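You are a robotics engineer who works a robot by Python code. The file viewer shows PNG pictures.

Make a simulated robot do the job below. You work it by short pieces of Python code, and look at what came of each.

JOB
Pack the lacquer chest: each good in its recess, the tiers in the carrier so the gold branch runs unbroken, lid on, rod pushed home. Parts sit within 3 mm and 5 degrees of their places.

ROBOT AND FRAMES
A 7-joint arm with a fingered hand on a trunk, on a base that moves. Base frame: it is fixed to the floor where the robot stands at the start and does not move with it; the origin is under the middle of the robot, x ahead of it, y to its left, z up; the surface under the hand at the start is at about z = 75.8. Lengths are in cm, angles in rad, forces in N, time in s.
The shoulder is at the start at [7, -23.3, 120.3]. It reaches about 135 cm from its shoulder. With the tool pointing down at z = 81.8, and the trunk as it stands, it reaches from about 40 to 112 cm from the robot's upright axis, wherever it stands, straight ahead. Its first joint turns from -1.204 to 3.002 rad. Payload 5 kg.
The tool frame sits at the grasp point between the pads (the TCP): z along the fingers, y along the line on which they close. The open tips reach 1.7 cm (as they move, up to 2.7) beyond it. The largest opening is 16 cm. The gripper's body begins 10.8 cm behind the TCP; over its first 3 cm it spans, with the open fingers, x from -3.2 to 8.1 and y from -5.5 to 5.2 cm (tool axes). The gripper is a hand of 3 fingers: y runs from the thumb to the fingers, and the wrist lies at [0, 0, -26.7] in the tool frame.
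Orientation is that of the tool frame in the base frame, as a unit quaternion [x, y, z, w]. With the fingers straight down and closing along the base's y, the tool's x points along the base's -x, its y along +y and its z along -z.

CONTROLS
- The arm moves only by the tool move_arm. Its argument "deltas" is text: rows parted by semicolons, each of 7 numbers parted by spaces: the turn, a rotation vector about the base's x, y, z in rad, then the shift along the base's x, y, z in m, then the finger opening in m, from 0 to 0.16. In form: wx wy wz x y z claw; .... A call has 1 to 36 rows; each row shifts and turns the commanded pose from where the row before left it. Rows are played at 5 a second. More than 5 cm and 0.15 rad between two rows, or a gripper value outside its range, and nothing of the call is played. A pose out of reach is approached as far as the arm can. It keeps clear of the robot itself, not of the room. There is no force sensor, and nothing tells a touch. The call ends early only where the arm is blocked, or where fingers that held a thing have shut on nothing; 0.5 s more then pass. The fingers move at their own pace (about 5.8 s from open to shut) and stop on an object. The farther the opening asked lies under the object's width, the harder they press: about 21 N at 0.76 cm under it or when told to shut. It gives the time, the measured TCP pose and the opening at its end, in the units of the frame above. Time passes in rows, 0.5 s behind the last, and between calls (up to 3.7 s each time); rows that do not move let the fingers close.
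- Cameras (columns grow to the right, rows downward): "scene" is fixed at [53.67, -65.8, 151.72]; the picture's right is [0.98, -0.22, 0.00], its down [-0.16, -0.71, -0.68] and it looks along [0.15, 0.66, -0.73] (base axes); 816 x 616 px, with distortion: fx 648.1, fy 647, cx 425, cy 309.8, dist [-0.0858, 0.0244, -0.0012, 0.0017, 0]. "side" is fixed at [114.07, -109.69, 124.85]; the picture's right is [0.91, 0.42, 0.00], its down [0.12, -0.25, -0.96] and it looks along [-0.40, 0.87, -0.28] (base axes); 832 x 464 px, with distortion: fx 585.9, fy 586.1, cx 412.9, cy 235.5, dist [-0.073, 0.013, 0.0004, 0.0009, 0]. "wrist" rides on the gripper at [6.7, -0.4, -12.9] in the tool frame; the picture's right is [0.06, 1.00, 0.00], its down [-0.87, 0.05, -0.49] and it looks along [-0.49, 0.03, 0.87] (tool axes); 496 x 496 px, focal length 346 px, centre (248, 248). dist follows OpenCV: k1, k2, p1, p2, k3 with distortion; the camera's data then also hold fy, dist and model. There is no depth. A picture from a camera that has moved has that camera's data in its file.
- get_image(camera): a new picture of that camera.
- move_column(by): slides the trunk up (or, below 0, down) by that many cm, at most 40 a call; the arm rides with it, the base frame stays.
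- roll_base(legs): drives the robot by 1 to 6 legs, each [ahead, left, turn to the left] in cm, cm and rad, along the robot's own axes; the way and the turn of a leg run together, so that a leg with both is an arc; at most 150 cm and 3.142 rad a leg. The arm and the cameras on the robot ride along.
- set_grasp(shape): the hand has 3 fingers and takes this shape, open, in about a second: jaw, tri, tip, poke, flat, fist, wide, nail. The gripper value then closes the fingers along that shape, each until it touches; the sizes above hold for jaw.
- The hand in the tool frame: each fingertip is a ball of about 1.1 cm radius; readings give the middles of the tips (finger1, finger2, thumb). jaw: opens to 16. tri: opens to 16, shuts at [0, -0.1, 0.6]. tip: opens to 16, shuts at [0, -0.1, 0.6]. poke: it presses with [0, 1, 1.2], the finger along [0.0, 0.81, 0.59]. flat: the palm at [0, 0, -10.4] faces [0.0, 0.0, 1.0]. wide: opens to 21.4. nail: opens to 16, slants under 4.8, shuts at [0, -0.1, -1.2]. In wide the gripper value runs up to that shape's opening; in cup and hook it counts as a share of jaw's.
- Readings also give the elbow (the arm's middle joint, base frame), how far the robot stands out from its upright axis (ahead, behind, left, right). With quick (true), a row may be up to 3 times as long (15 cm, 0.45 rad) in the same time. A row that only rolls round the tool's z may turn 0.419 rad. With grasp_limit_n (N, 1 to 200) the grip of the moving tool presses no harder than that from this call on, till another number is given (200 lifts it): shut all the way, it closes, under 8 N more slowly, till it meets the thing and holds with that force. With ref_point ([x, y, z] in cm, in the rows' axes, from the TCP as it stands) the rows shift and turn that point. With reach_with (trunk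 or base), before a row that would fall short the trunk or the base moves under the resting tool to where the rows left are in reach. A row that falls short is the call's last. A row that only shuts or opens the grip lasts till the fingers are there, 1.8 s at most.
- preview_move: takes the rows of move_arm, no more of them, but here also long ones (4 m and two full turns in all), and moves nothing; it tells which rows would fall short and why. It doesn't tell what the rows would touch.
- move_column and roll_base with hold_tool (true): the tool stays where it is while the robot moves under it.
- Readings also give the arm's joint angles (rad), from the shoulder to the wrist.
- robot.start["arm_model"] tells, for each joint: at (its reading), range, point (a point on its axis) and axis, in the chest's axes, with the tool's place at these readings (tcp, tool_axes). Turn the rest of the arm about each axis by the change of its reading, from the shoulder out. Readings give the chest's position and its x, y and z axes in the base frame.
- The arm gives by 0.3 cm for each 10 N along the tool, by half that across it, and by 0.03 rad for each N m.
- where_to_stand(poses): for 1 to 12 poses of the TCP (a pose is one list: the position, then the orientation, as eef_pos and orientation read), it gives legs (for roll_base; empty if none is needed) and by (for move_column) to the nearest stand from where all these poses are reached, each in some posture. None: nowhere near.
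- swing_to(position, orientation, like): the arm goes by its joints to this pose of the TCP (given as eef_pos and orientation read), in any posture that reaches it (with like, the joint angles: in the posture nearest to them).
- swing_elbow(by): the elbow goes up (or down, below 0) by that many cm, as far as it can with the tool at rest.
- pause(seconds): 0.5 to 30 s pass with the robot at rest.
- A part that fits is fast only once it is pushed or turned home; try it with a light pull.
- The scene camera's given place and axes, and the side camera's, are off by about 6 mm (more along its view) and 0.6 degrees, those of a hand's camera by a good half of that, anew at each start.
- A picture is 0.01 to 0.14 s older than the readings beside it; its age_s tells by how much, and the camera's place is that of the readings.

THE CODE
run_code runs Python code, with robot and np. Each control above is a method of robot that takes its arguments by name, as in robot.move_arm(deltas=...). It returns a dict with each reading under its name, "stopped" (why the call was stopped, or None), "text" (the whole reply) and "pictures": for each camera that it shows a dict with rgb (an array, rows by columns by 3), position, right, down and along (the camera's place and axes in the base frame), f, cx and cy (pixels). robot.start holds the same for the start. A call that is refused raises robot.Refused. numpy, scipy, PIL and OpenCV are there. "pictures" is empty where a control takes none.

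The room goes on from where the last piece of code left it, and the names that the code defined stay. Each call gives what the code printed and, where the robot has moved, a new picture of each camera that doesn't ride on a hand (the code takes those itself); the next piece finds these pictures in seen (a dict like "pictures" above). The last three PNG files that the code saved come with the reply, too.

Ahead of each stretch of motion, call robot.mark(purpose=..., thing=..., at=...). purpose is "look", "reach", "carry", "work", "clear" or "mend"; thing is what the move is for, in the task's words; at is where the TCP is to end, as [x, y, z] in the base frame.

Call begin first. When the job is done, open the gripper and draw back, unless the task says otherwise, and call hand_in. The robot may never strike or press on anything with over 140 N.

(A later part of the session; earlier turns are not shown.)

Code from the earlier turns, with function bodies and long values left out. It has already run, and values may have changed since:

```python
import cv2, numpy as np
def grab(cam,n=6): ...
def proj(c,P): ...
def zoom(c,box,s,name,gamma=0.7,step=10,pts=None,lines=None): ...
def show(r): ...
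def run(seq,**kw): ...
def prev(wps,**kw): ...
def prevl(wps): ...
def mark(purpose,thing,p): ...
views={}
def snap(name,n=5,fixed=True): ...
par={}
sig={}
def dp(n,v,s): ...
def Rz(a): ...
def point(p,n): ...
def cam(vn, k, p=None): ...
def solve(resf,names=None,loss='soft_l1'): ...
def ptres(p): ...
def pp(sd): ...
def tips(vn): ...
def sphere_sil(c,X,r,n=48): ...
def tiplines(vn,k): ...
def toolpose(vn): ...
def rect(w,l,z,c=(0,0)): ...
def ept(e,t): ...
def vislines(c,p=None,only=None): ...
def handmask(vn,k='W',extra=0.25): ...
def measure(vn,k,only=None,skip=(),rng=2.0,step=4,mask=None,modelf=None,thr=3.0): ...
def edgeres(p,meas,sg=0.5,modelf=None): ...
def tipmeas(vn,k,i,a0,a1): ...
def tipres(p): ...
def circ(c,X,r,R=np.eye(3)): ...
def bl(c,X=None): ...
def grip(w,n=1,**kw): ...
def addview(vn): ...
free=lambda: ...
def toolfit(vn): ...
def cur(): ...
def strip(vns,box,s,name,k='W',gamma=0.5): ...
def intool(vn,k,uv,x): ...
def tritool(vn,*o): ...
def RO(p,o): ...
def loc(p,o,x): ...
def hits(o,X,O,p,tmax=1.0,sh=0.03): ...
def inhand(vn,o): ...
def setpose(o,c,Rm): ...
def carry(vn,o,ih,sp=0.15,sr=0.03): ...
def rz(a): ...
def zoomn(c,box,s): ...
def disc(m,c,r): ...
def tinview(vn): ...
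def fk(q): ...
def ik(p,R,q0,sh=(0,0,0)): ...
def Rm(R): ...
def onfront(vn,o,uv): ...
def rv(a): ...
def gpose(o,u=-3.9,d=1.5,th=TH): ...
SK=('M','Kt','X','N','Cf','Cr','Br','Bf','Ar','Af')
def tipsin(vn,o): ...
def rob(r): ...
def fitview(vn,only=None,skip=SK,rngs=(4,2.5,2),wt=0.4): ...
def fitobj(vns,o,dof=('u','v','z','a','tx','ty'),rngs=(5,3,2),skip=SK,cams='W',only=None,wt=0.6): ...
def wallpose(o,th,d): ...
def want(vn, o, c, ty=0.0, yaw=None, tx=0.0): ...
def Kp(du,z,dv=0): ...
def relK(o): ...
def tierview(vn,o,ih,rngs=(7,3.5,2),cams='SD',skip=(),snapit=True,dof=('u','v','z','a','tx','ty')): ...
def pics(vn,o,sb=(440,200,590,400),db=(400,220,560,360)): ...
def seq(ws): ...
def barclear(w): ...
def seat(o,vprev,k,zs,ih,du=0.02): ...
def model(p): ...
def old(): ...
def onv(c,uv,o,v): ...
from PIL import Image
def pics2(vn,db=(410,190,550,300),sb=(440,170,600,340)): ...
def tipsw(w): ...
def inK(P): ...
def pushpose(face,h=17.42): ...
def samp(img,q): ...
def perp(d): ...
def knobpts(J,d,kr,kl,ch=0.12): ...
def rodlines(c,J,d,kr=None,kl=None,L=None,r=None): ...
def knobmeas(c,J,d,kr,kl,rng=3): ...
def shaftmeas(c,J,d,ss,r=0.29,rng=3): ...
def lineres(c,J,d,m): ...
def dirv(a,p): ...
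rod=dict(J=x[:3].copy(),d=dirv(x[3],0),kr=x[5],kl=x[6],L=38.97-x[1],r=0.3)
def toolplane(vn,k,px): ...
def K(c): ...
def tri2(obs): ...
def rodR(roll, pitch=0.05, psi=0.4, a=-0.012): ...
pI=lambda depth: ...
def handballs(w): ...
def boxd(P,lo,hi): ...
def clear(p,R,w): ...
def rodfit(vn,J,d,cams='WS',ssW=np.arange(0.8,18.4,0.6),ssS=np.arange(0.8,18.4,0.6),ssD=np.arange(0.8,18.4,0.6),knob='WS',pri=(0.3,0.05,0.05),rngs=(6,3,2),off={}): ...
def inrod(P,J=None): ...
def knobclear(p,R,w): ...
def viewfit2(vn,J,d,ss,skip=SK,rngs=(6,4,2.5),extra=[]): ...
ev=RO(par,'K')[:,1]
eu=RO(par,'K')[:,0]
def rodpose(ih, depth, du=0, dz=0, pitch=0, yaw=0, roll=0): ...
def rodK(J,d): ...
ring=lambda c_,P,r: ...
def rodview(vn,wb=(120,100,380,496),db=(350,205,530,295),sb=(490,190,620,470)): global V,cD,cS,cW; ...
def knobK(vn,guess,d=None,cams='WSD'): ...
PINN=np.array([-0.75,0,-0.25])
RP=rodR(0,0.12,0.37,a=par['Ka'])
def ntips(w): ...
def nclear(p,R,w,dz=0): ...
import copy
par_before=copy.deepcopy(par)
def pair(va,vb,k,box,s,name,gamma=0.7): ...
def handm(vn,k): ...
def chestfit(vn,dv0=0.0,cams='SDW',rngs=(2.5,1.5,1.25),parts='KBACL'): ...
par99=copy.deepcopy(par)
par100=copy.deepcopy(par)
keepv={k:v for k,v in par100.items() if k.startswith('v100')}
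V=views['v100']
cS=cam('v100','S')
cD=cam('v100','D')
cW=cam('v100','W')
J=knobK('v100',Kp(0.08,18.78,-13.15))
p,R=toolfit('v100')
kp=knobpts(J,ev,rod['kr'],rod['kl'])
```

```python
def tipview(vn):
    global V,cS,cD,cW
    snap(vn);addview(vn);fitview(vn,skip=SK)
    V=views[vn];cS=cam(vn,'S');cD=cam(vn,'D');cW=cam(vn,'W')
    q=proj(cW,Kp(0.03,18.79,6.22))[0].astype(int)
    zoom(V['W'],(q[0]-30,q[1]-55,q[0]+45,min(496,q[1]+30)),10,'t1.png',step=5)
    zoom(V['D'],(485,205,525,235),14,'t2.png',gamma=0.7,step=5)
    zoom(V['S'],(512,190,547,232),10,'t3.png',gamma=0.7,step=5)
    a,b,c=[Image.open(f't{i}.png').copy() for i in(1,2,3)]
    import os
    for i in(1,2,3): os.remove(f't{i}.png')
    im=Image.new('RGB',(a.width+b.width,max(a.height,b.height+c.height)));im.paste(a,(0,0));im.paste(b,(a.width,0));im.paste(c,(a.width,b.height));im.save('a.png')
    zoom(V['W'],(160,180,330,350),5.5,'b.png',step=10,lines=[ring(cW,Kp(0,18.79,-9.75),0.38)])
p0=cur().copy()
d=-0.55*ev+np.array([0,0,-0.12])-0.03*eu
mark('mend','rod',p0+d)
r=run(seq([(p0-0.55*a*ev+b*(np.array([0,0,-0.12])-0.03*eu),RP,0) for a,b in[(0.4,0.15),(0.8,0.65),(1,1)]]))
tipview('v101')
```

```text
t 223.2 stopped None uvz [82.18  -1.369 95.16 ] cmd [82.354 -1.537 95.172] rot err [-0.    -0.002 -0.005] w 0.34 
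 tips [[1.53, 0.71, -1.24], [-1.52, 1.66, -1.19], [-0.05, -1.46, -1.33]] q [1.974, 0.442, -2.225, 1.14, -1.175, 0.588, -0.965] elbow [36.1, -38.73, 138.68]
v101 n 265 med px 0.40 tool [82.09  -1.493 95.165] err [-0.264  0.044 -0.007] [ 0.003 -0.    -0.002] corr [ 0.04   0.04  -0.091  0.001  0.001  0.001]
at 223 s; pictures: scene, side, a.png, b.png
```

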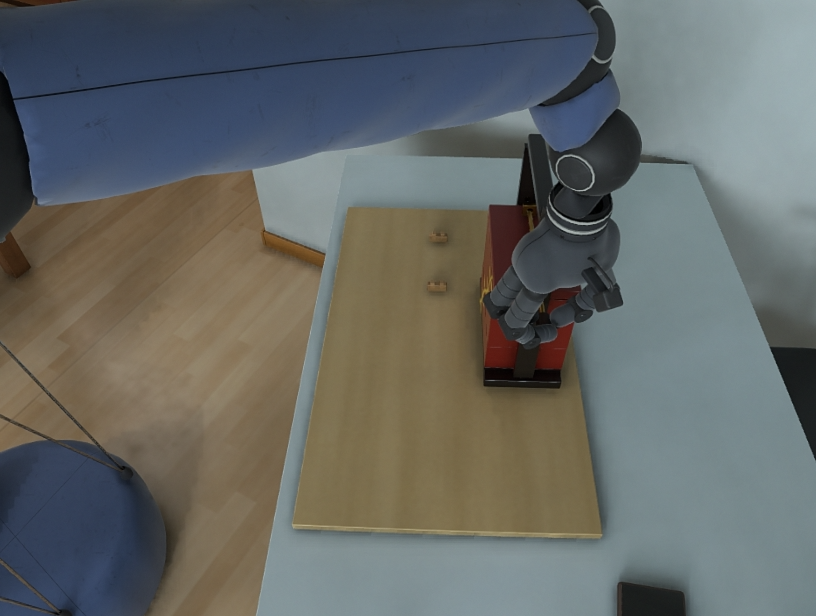

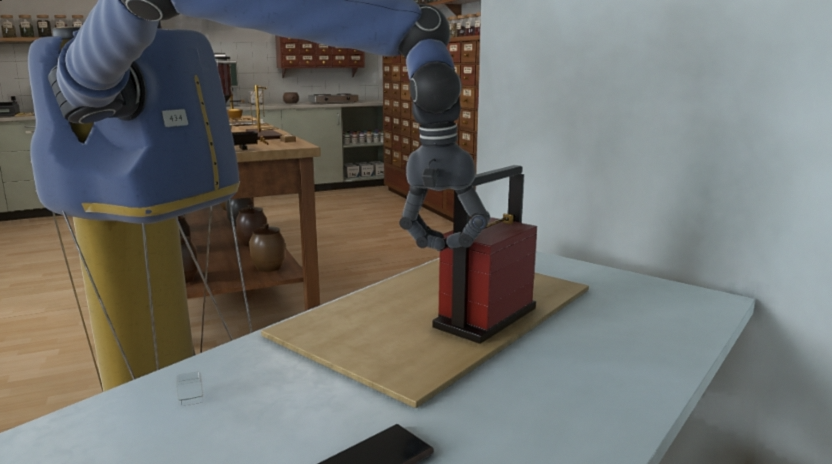

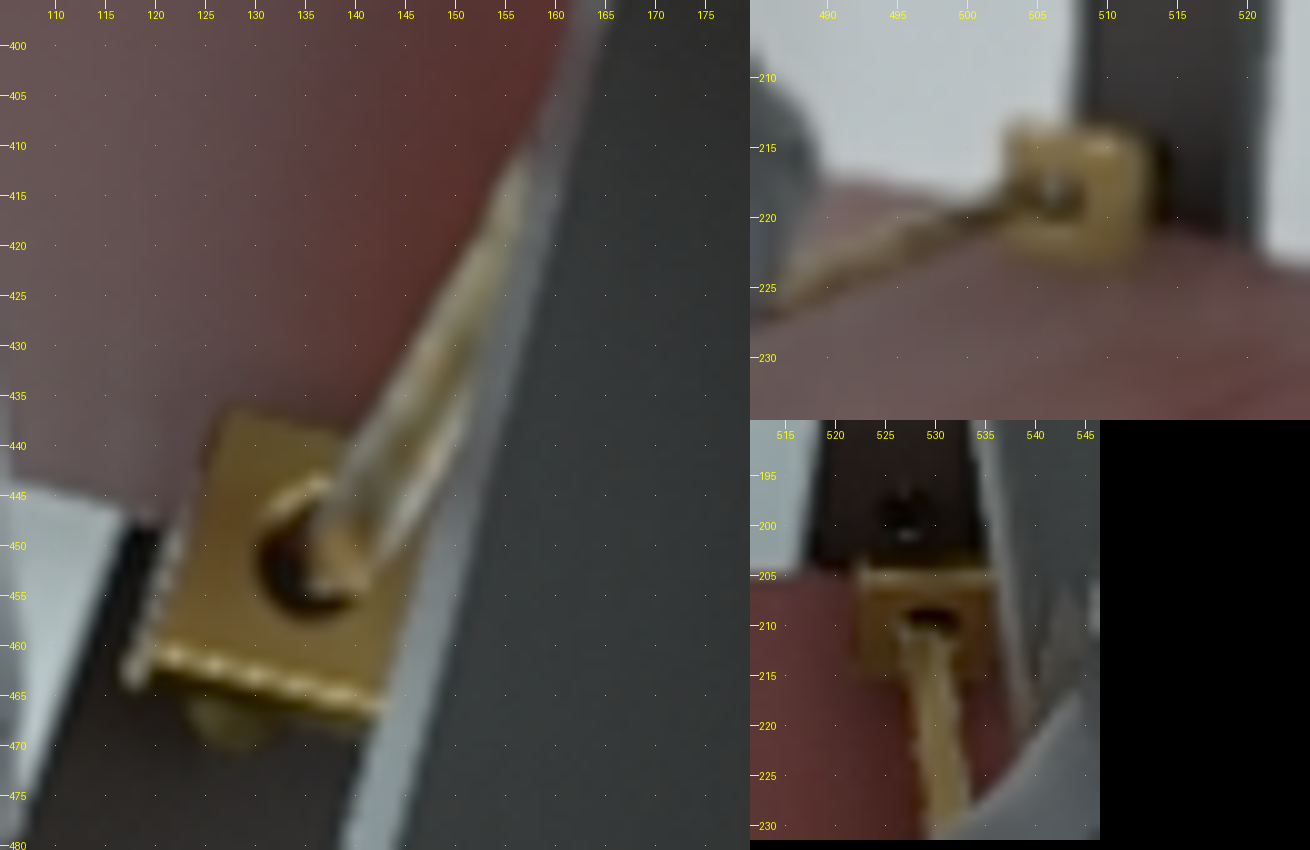

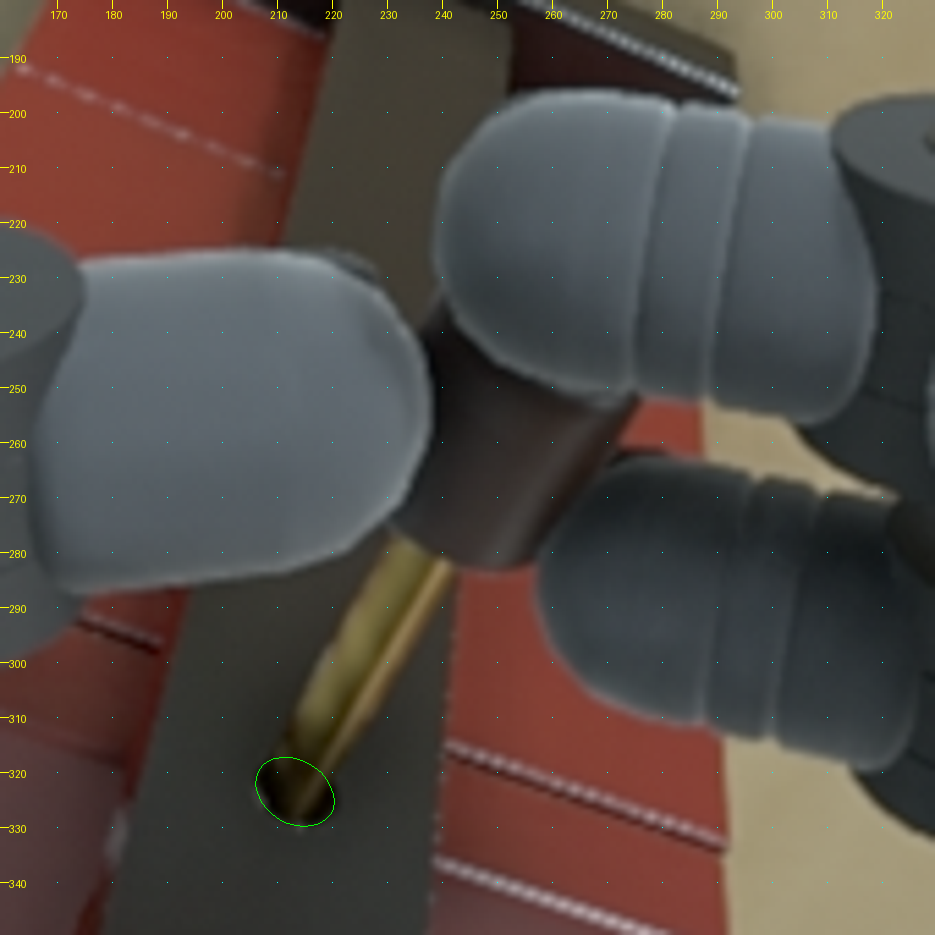

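```python
print(rod)
W2=grab('wrist',20);S2=grab('scene',20);D2=grab('side',20)
def rodpts(T,d,tr=0.1,cl=0.7):
    e1=np.cross(d,[0,0,1]);e1/=np.linalg.norm(e1);e2=np.cross(e1,d);a=np.linspace(0,2*np.pi,36)
    return np.vstack([T-s*d+r_*(np.cos(a)[:,None]*e1+np.sin(a)[:,None]*e2) for s,r_ in[(0,tr),(cl,0.3),(6,0.3)]])
def sil(c,P):
    q=proj(c,P).astype(np.float32);h=cv2.convexHull(q)[:,0];return np.vstack([h,h[:1]])
def showtip(du,z,v,W=None,S=None,D=None,lines=True):
    T=Kp(du,z,v);d=T-Kp(0.0,18.73,-9.3);d/=np.linalg.norm(d);P=rodpts(T,d)
    q=proj(cW,Kp(0.03,18.79,6.22))[0].astype(int)
    ims=[]
    for c,im,box,s in[(cW,W or V['W'],(q[0]-15,q[1]-25,q[0]+22,q[1]+12),14),(cS,S or V['S'],(519,203,541,225),23.5),(cD,D or V['D'],(491,208,513,230),23.5)]:
        col=[]
        for L in(None,[sil(c,P),ring(c,Kp(0.03,18.79,6.22),0.47)]):
            zoom(im,box,s,'t1.png',step=5,lines=L);col.append(np.array(Image.open('t1.png'))[:516,:516])
        ims.append(np.vstack(col))
    import os;os.remove('t1.png')
    Image.fromarray(np.hstack(ims)).save('a.png')
showtip(-0.14,19.0,5.9,W2,S2,D2)
```

```text
{'J': array([81.661, -3.378, 95.884]), 'd': array([0.012, 1.   , 0.   ]), 'kr': np.float64(0.8617897042480296), 'kl': np.float64(1.8997987076641196), 'L': 19.5, 'r': 0.3}
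at 223 s; pictures: a.png
```

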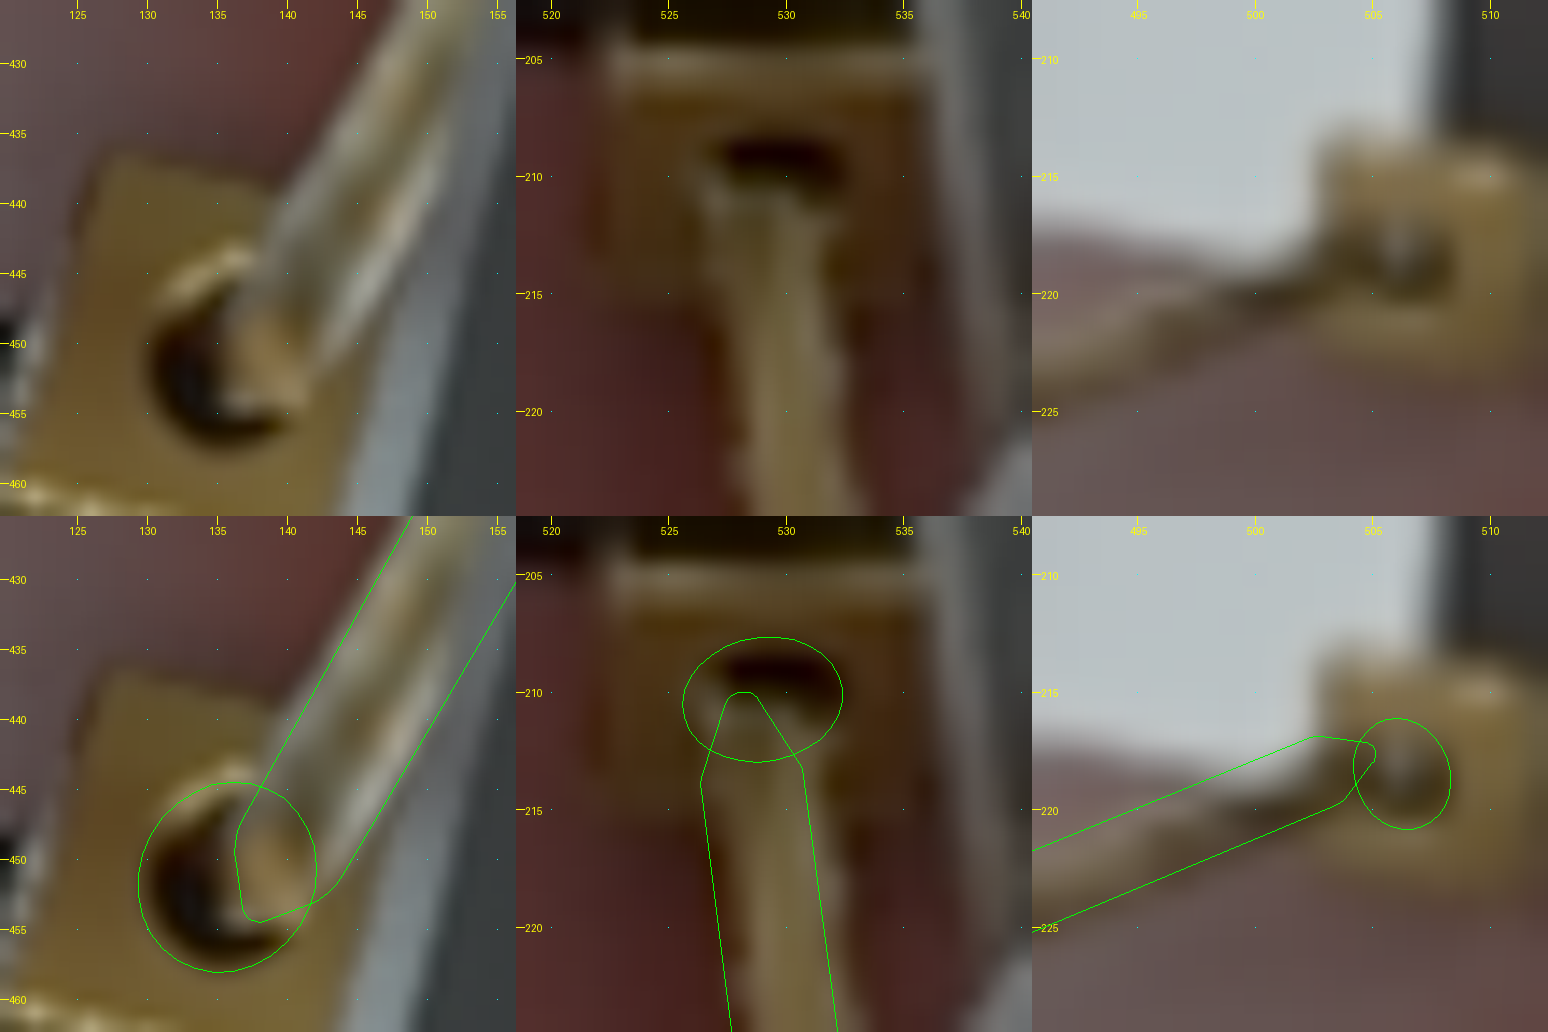

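```python
p0=cur().copy()
mark('work','rod',p0+3.6*ev)
r=run(seq([(p0+1.1*a*ev,RP,0) for a in[0.25,0.5,0.75,1]]))
tipview('v102')
```

```text
t 224.3 stopped None uvz [82.059 -0.358 95.13 ] cmd [82.367 -0.437 95.172] rot err [-0.     0.002 -0.002] w 0.33 
 tips [[1.53, 0.71, -1.24], [-1.52, 1.66, -1.19], [0.02, -1.56, -1.28]] q [1.969, 0.426, -2.22, 1.129, -1.176, 0.59, -0.958] elbow [36.43, -37.87, 138.64]
v102 n 291 med px 0.32 tool [82.086 -0.406 95.183] err [-0.281  0.031  0.011] [-0.001  0.    -0.001] corr [-0.011 -0.044 -0.069 -0.002 -0.001  0.001]
at 224 s; pictures: scene, side, a.png, b.png
```

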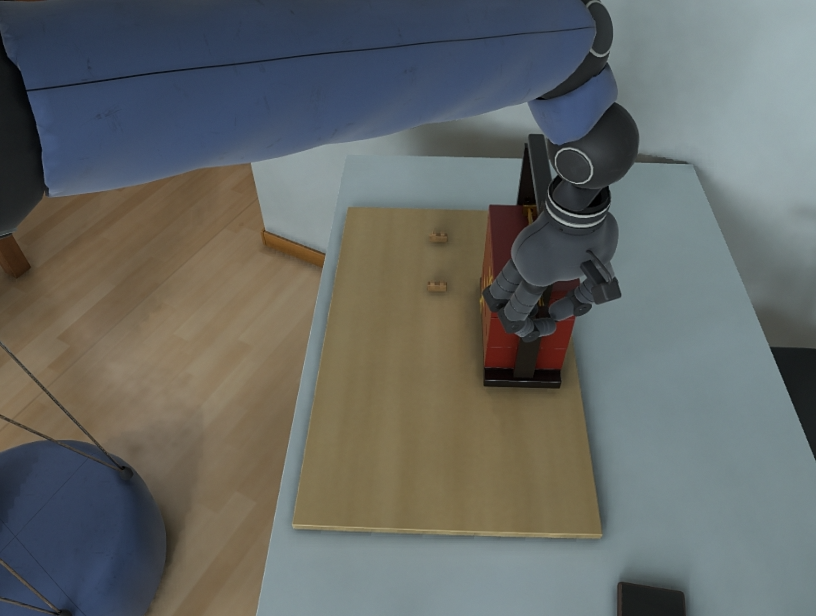

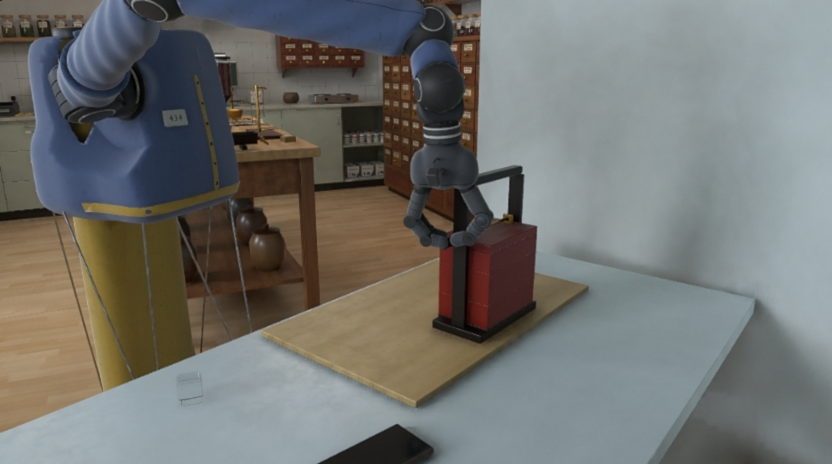

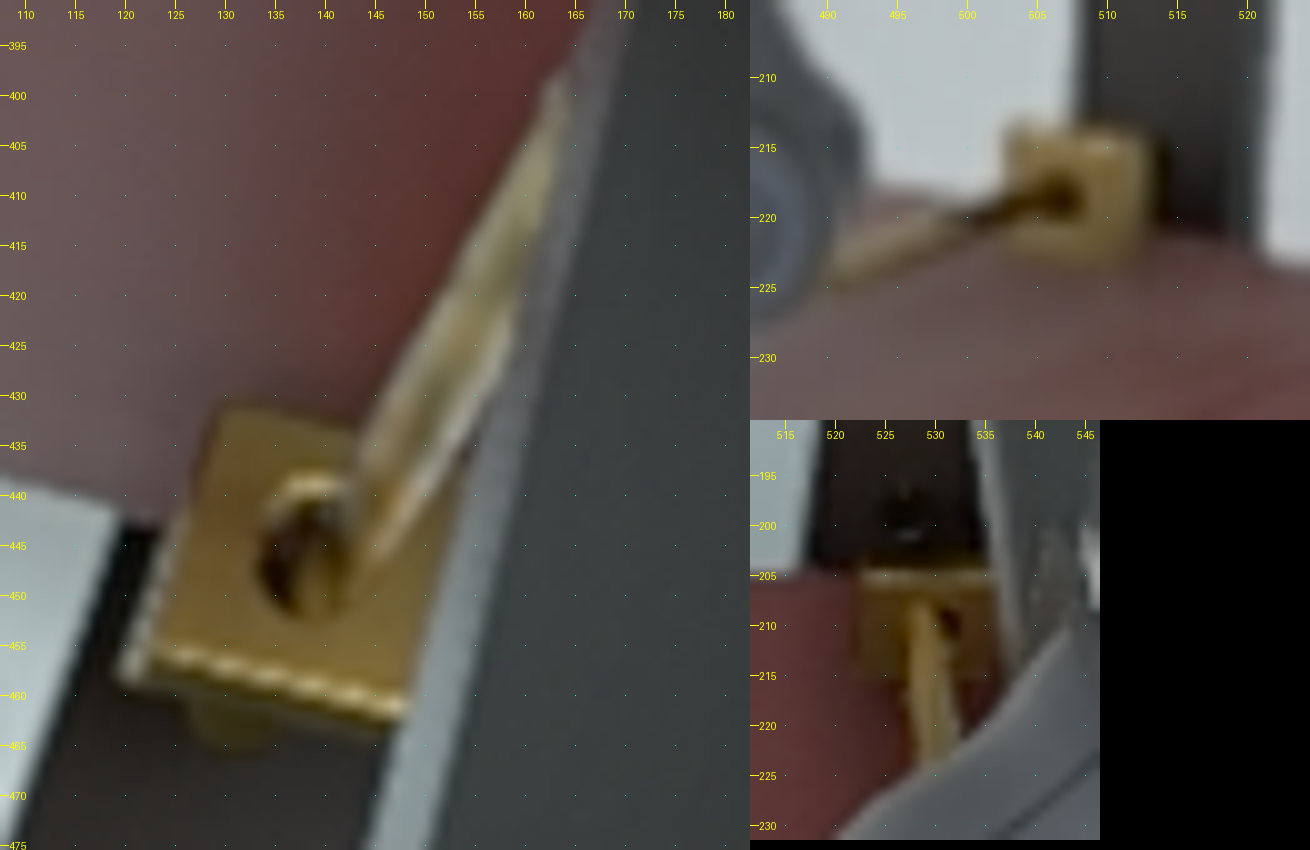

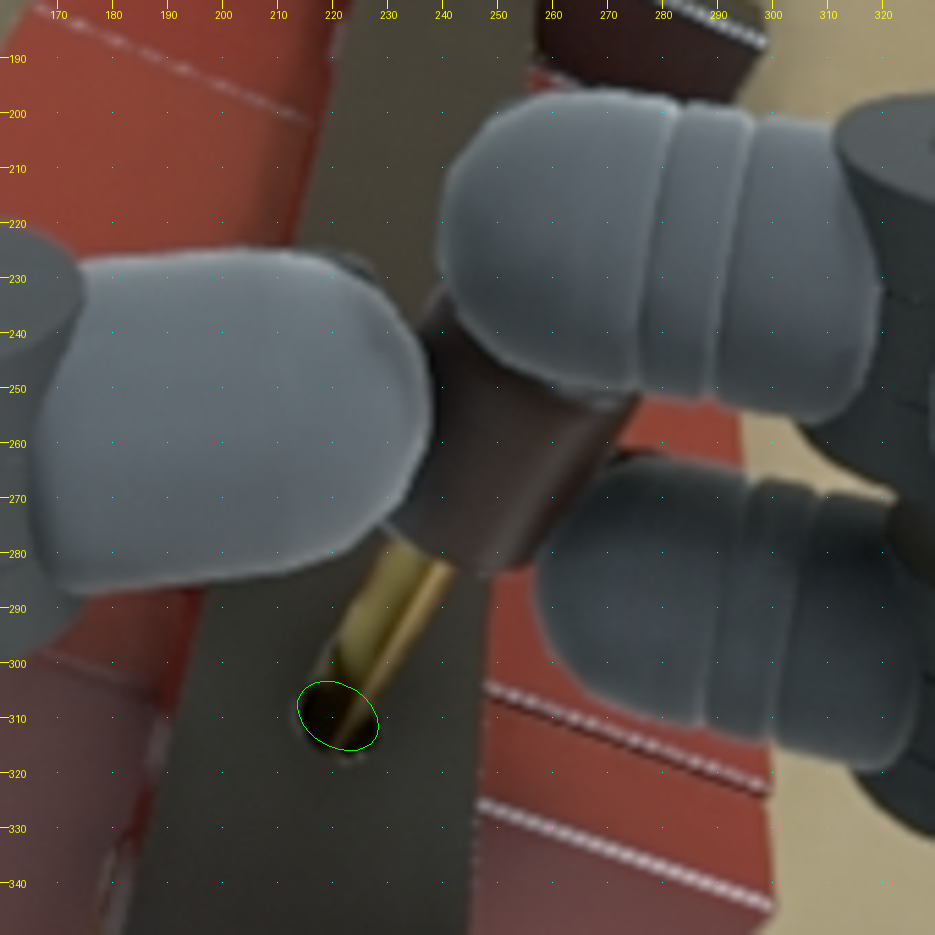

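```python
p0=cur().copy()
r=run(seq([(p0+1.95*a*ev+np.array([0,0,0.04*min(1,2*a)]),RP,0) for a in[0.12,0.33,0.55,0.75,0.9,1]]))
tipview('v103')
pair('v102','v103','D',(420,155,550,350),5,'c.png')
```

```text
t 225.8 stopped None uvz [82.135  1.538 95.21 ] cmd [82.391  1.513 95.212] rot err [-0.     0.002 -0.005] w 0.31 
 tips [[1.52, 0.68, -1.08], [-1.52, 1.66, -1.19], [0.02, -1.56, -1.28]] q [1.962, 0.401, -2.21, 1.115, -1.178, 0.592, -0.946] elbow [36.93, -36.4, 138.43]
v103 n 332 med px 0.28 tool [82.022  1.524 95.172] err [-0.369  0.011 -0.04 ] [-0.001  0.    -0.003] corr [-0.116 -0.037 -0.017  0.    -0.001  0.   ]
at 226 s; pictures: scene, side, a.png, b.png, c.png
```

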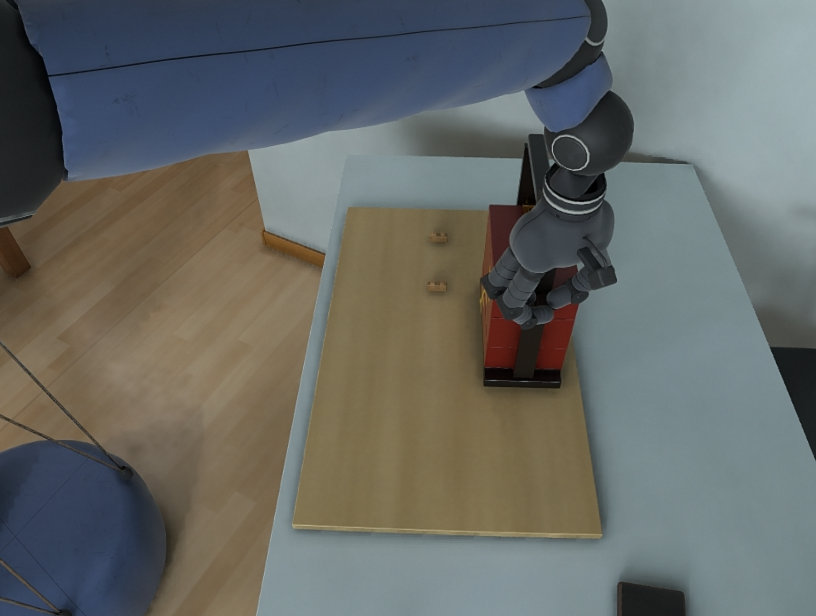

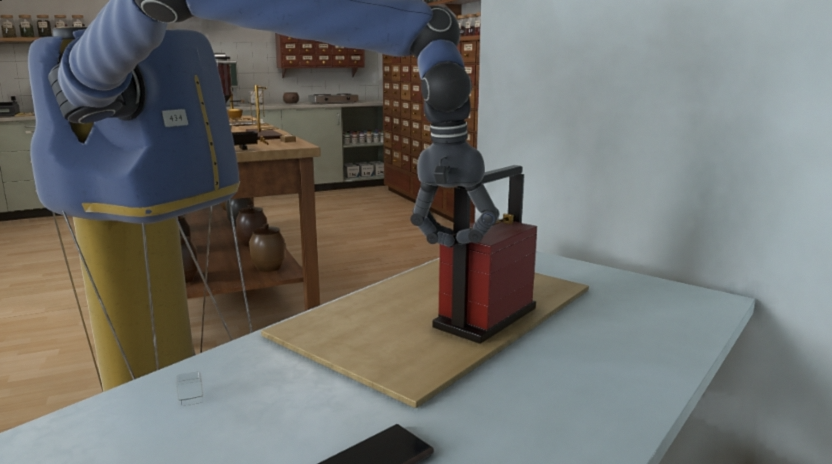

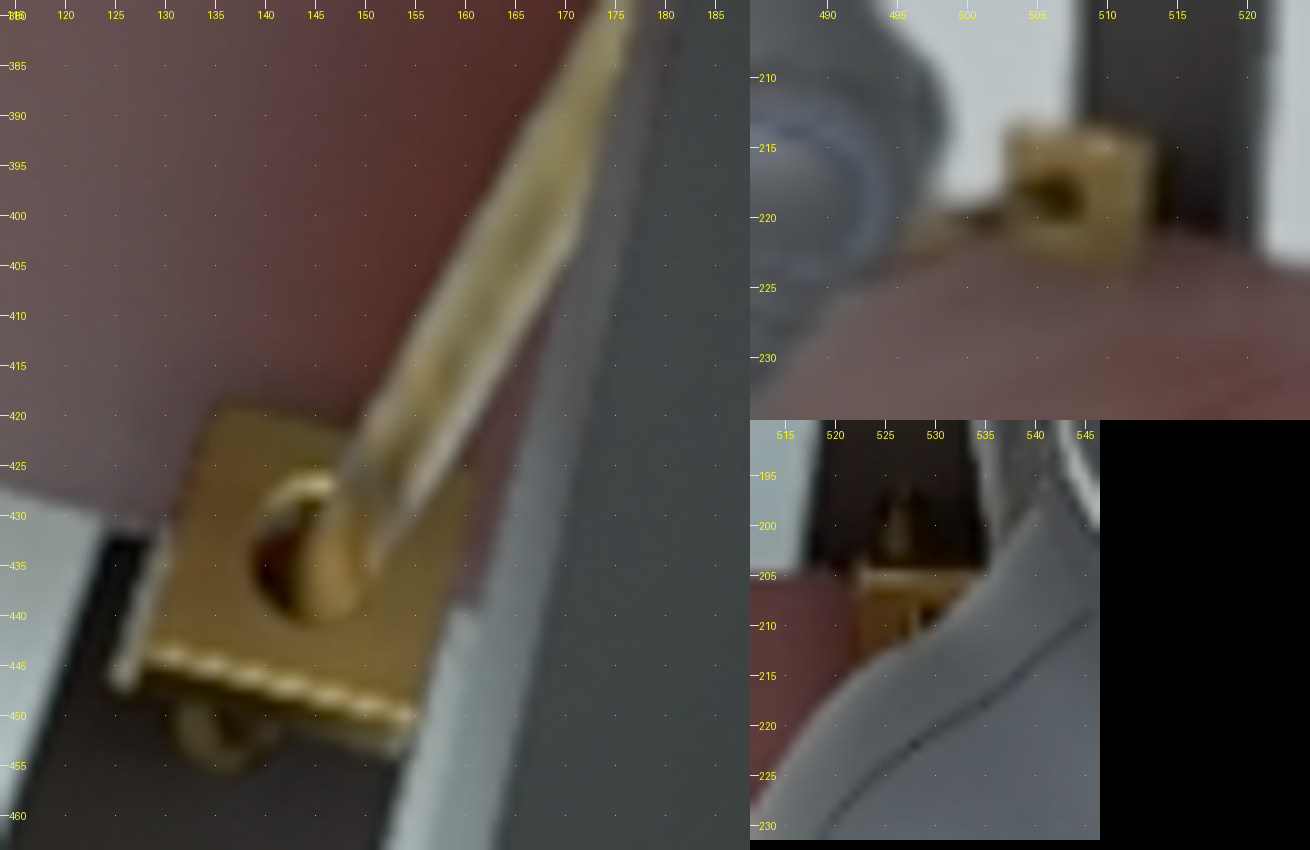

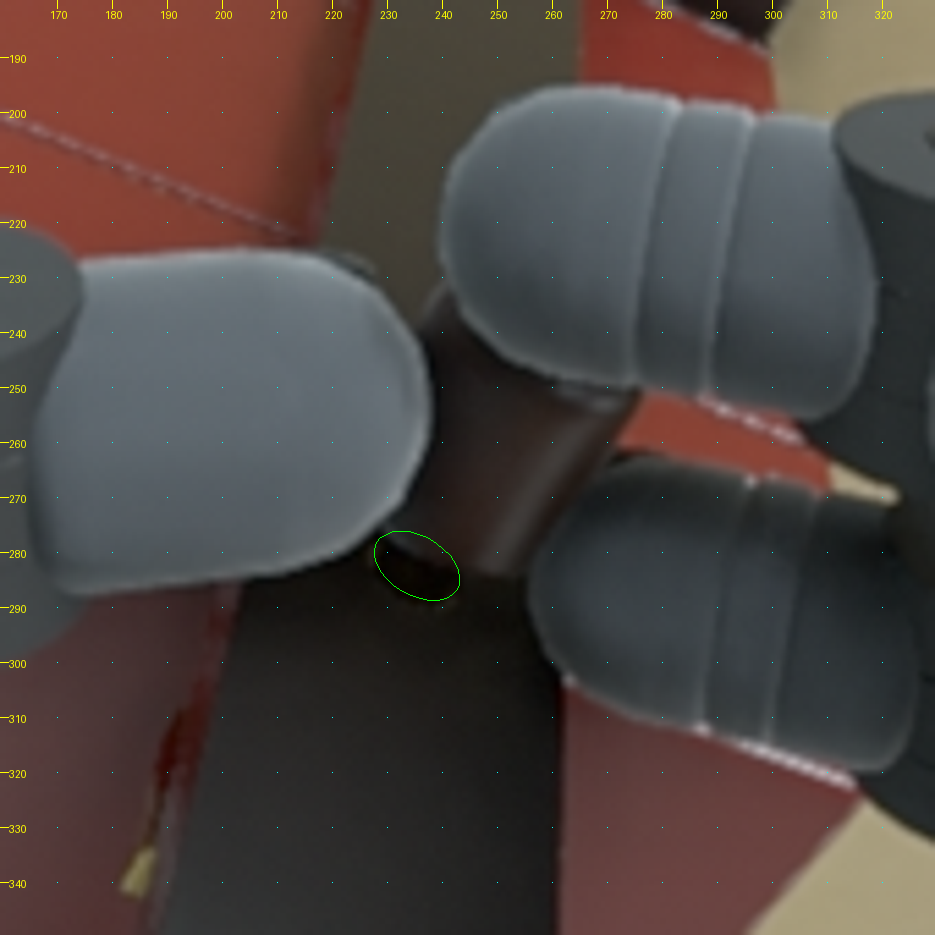

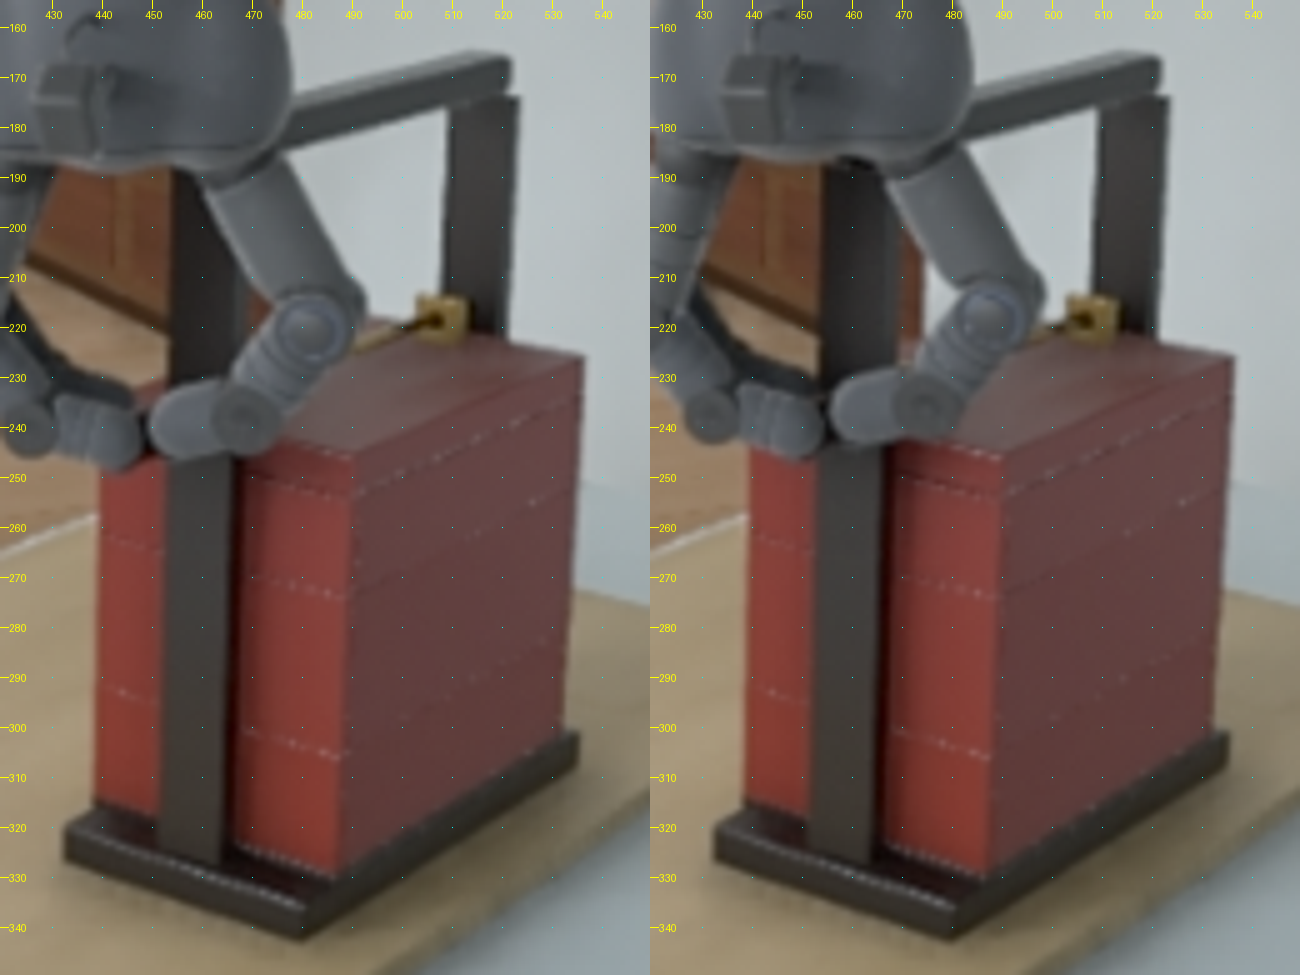

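```python
W2=grab('wrist',20);S2=grab('scene',20)
p,R=toolfit('v103')
for t in V['r']['fingertips']: print(inK(p+R@np.array(t)))
J=Kp(0.03,18.72,-10.43);kp=knobpts(J,ev,rod['kr'],rod['kl'])
zoom(W2,(205,215,300,320),10,'a.png',step=10,gamma=0.5,lines=[ring(cW,Kp(0,18.79,-9.75),0.38),sil(cW,kp)])
zoom(W2,(205,215,300,320),10,'b.png',step=10,gamma=0.45)
zoom(S2,(510,270,570,330),16,'c.png',step=5,gamma=0.5,lines=[sil(cS,kp)])
```

```text
[  0.26  -13.354  18.952]
[ -1.744 -10.898  19.357]
[  1.814 -11.19   19.413]
at 226 s; pictures: a.png, b.png, c.png
```

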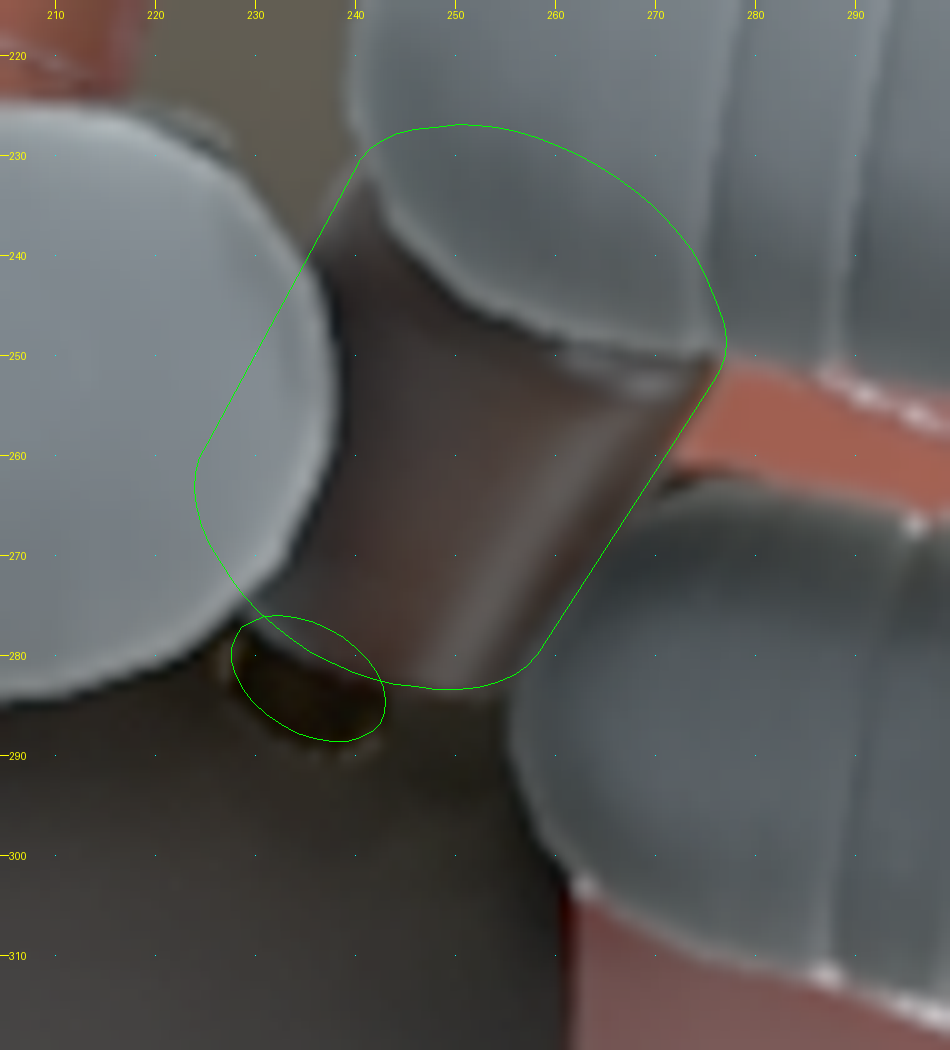

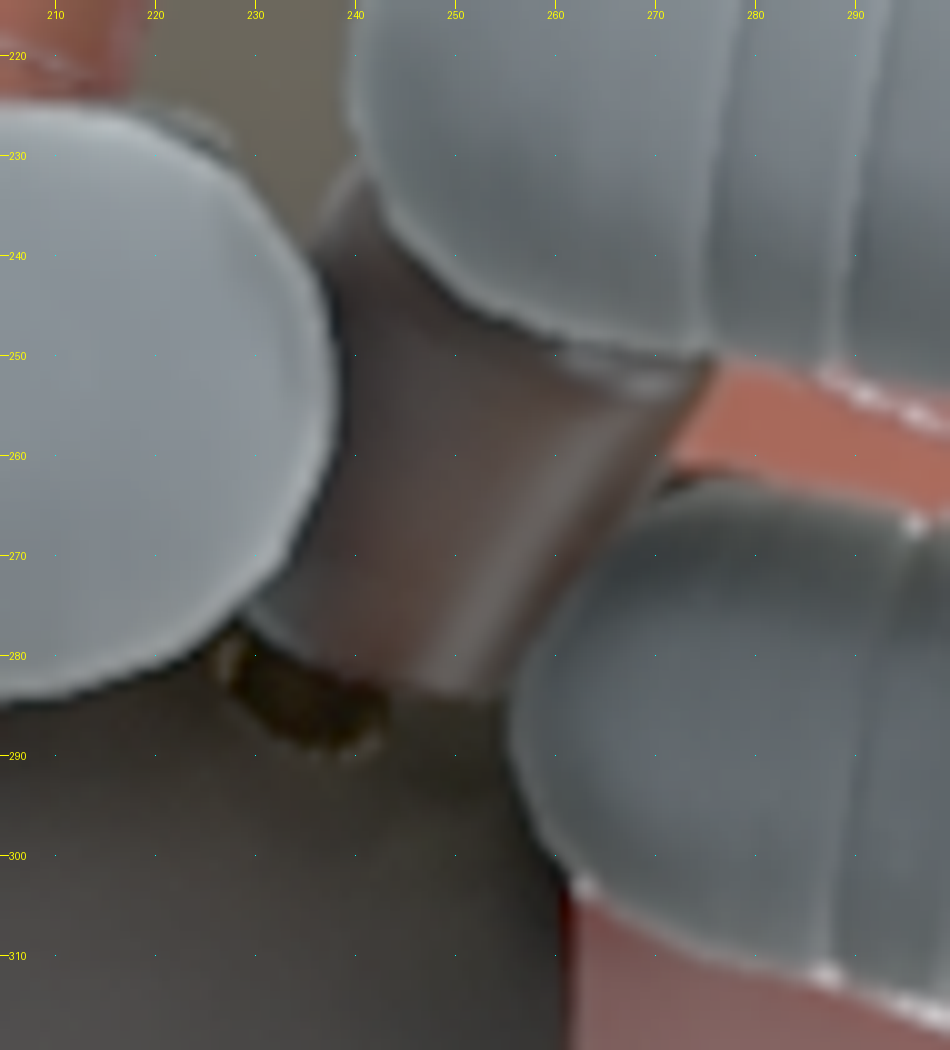

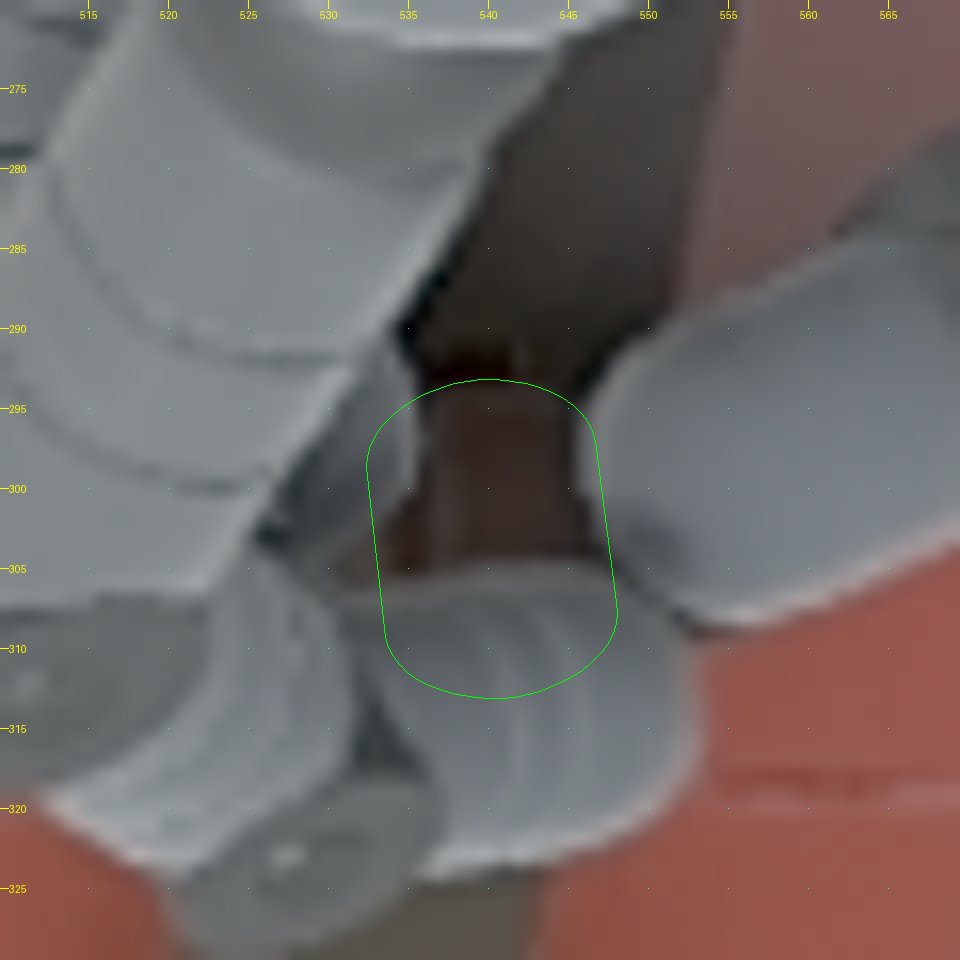

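```python
p0=cur().copy()
d=-0.92*ev-0.12*eu
mark('mend','rod',p0+d)
r=run(seq([(p0,RP,1.9),(p0+0.4*d,RP,1.9),(p0+0.8*d,RP,1.9),(p0+d,RP,1.9),(p0+d,RP,0)]),grasp_limit_n=3)
tipview('v104')
p,R=toolfit('v104')
for t in V['r']['fingertips']: print(inK(p+R@np.array(t)))
J=Kp(0.03,18.72,-10.42);kp=knobpts(J,ev,rod['kr'],rod['kl'])
zoom(V['W'],(195,215,300,330),9,'c.png',step=10,gamma=0.5,lines=[ring(cW,Kp(0,18.79,-9.75),0.38),sil(cW,kp)])
```

```text
t 229.0 stopped None uvz [82.014  0.672 95.31 ] cmd [82.26   0.594 95.212] rot err [ 0.001 -0.001 -0.002] w 0.56 
 tips [[1.46, 0.98, -1.17], [-1.45, 1.52, -1.07], [0.0, -1.71, -1.39]] q [1.965, 0.415, -2.211, 1.124, -1.18, 0.588, -0.951] elbow [36.91, -37.34, 138.69]
v104 n 305 med px 0.35 tool [82.014  0.643 95.263] err [-0.246  0.049  0.051] [-0.    -0.001 -0.003] corr [-0.029  0.007 -0.078 -0.     0.    -0.   ]
[ -0.038 -14.297  19.125]
[ -1.587 -11.782  19.326]
[  1.948 -12.011  19.624]
at 229 s; pictures: scene, side, a.png, b.png, c.png
```

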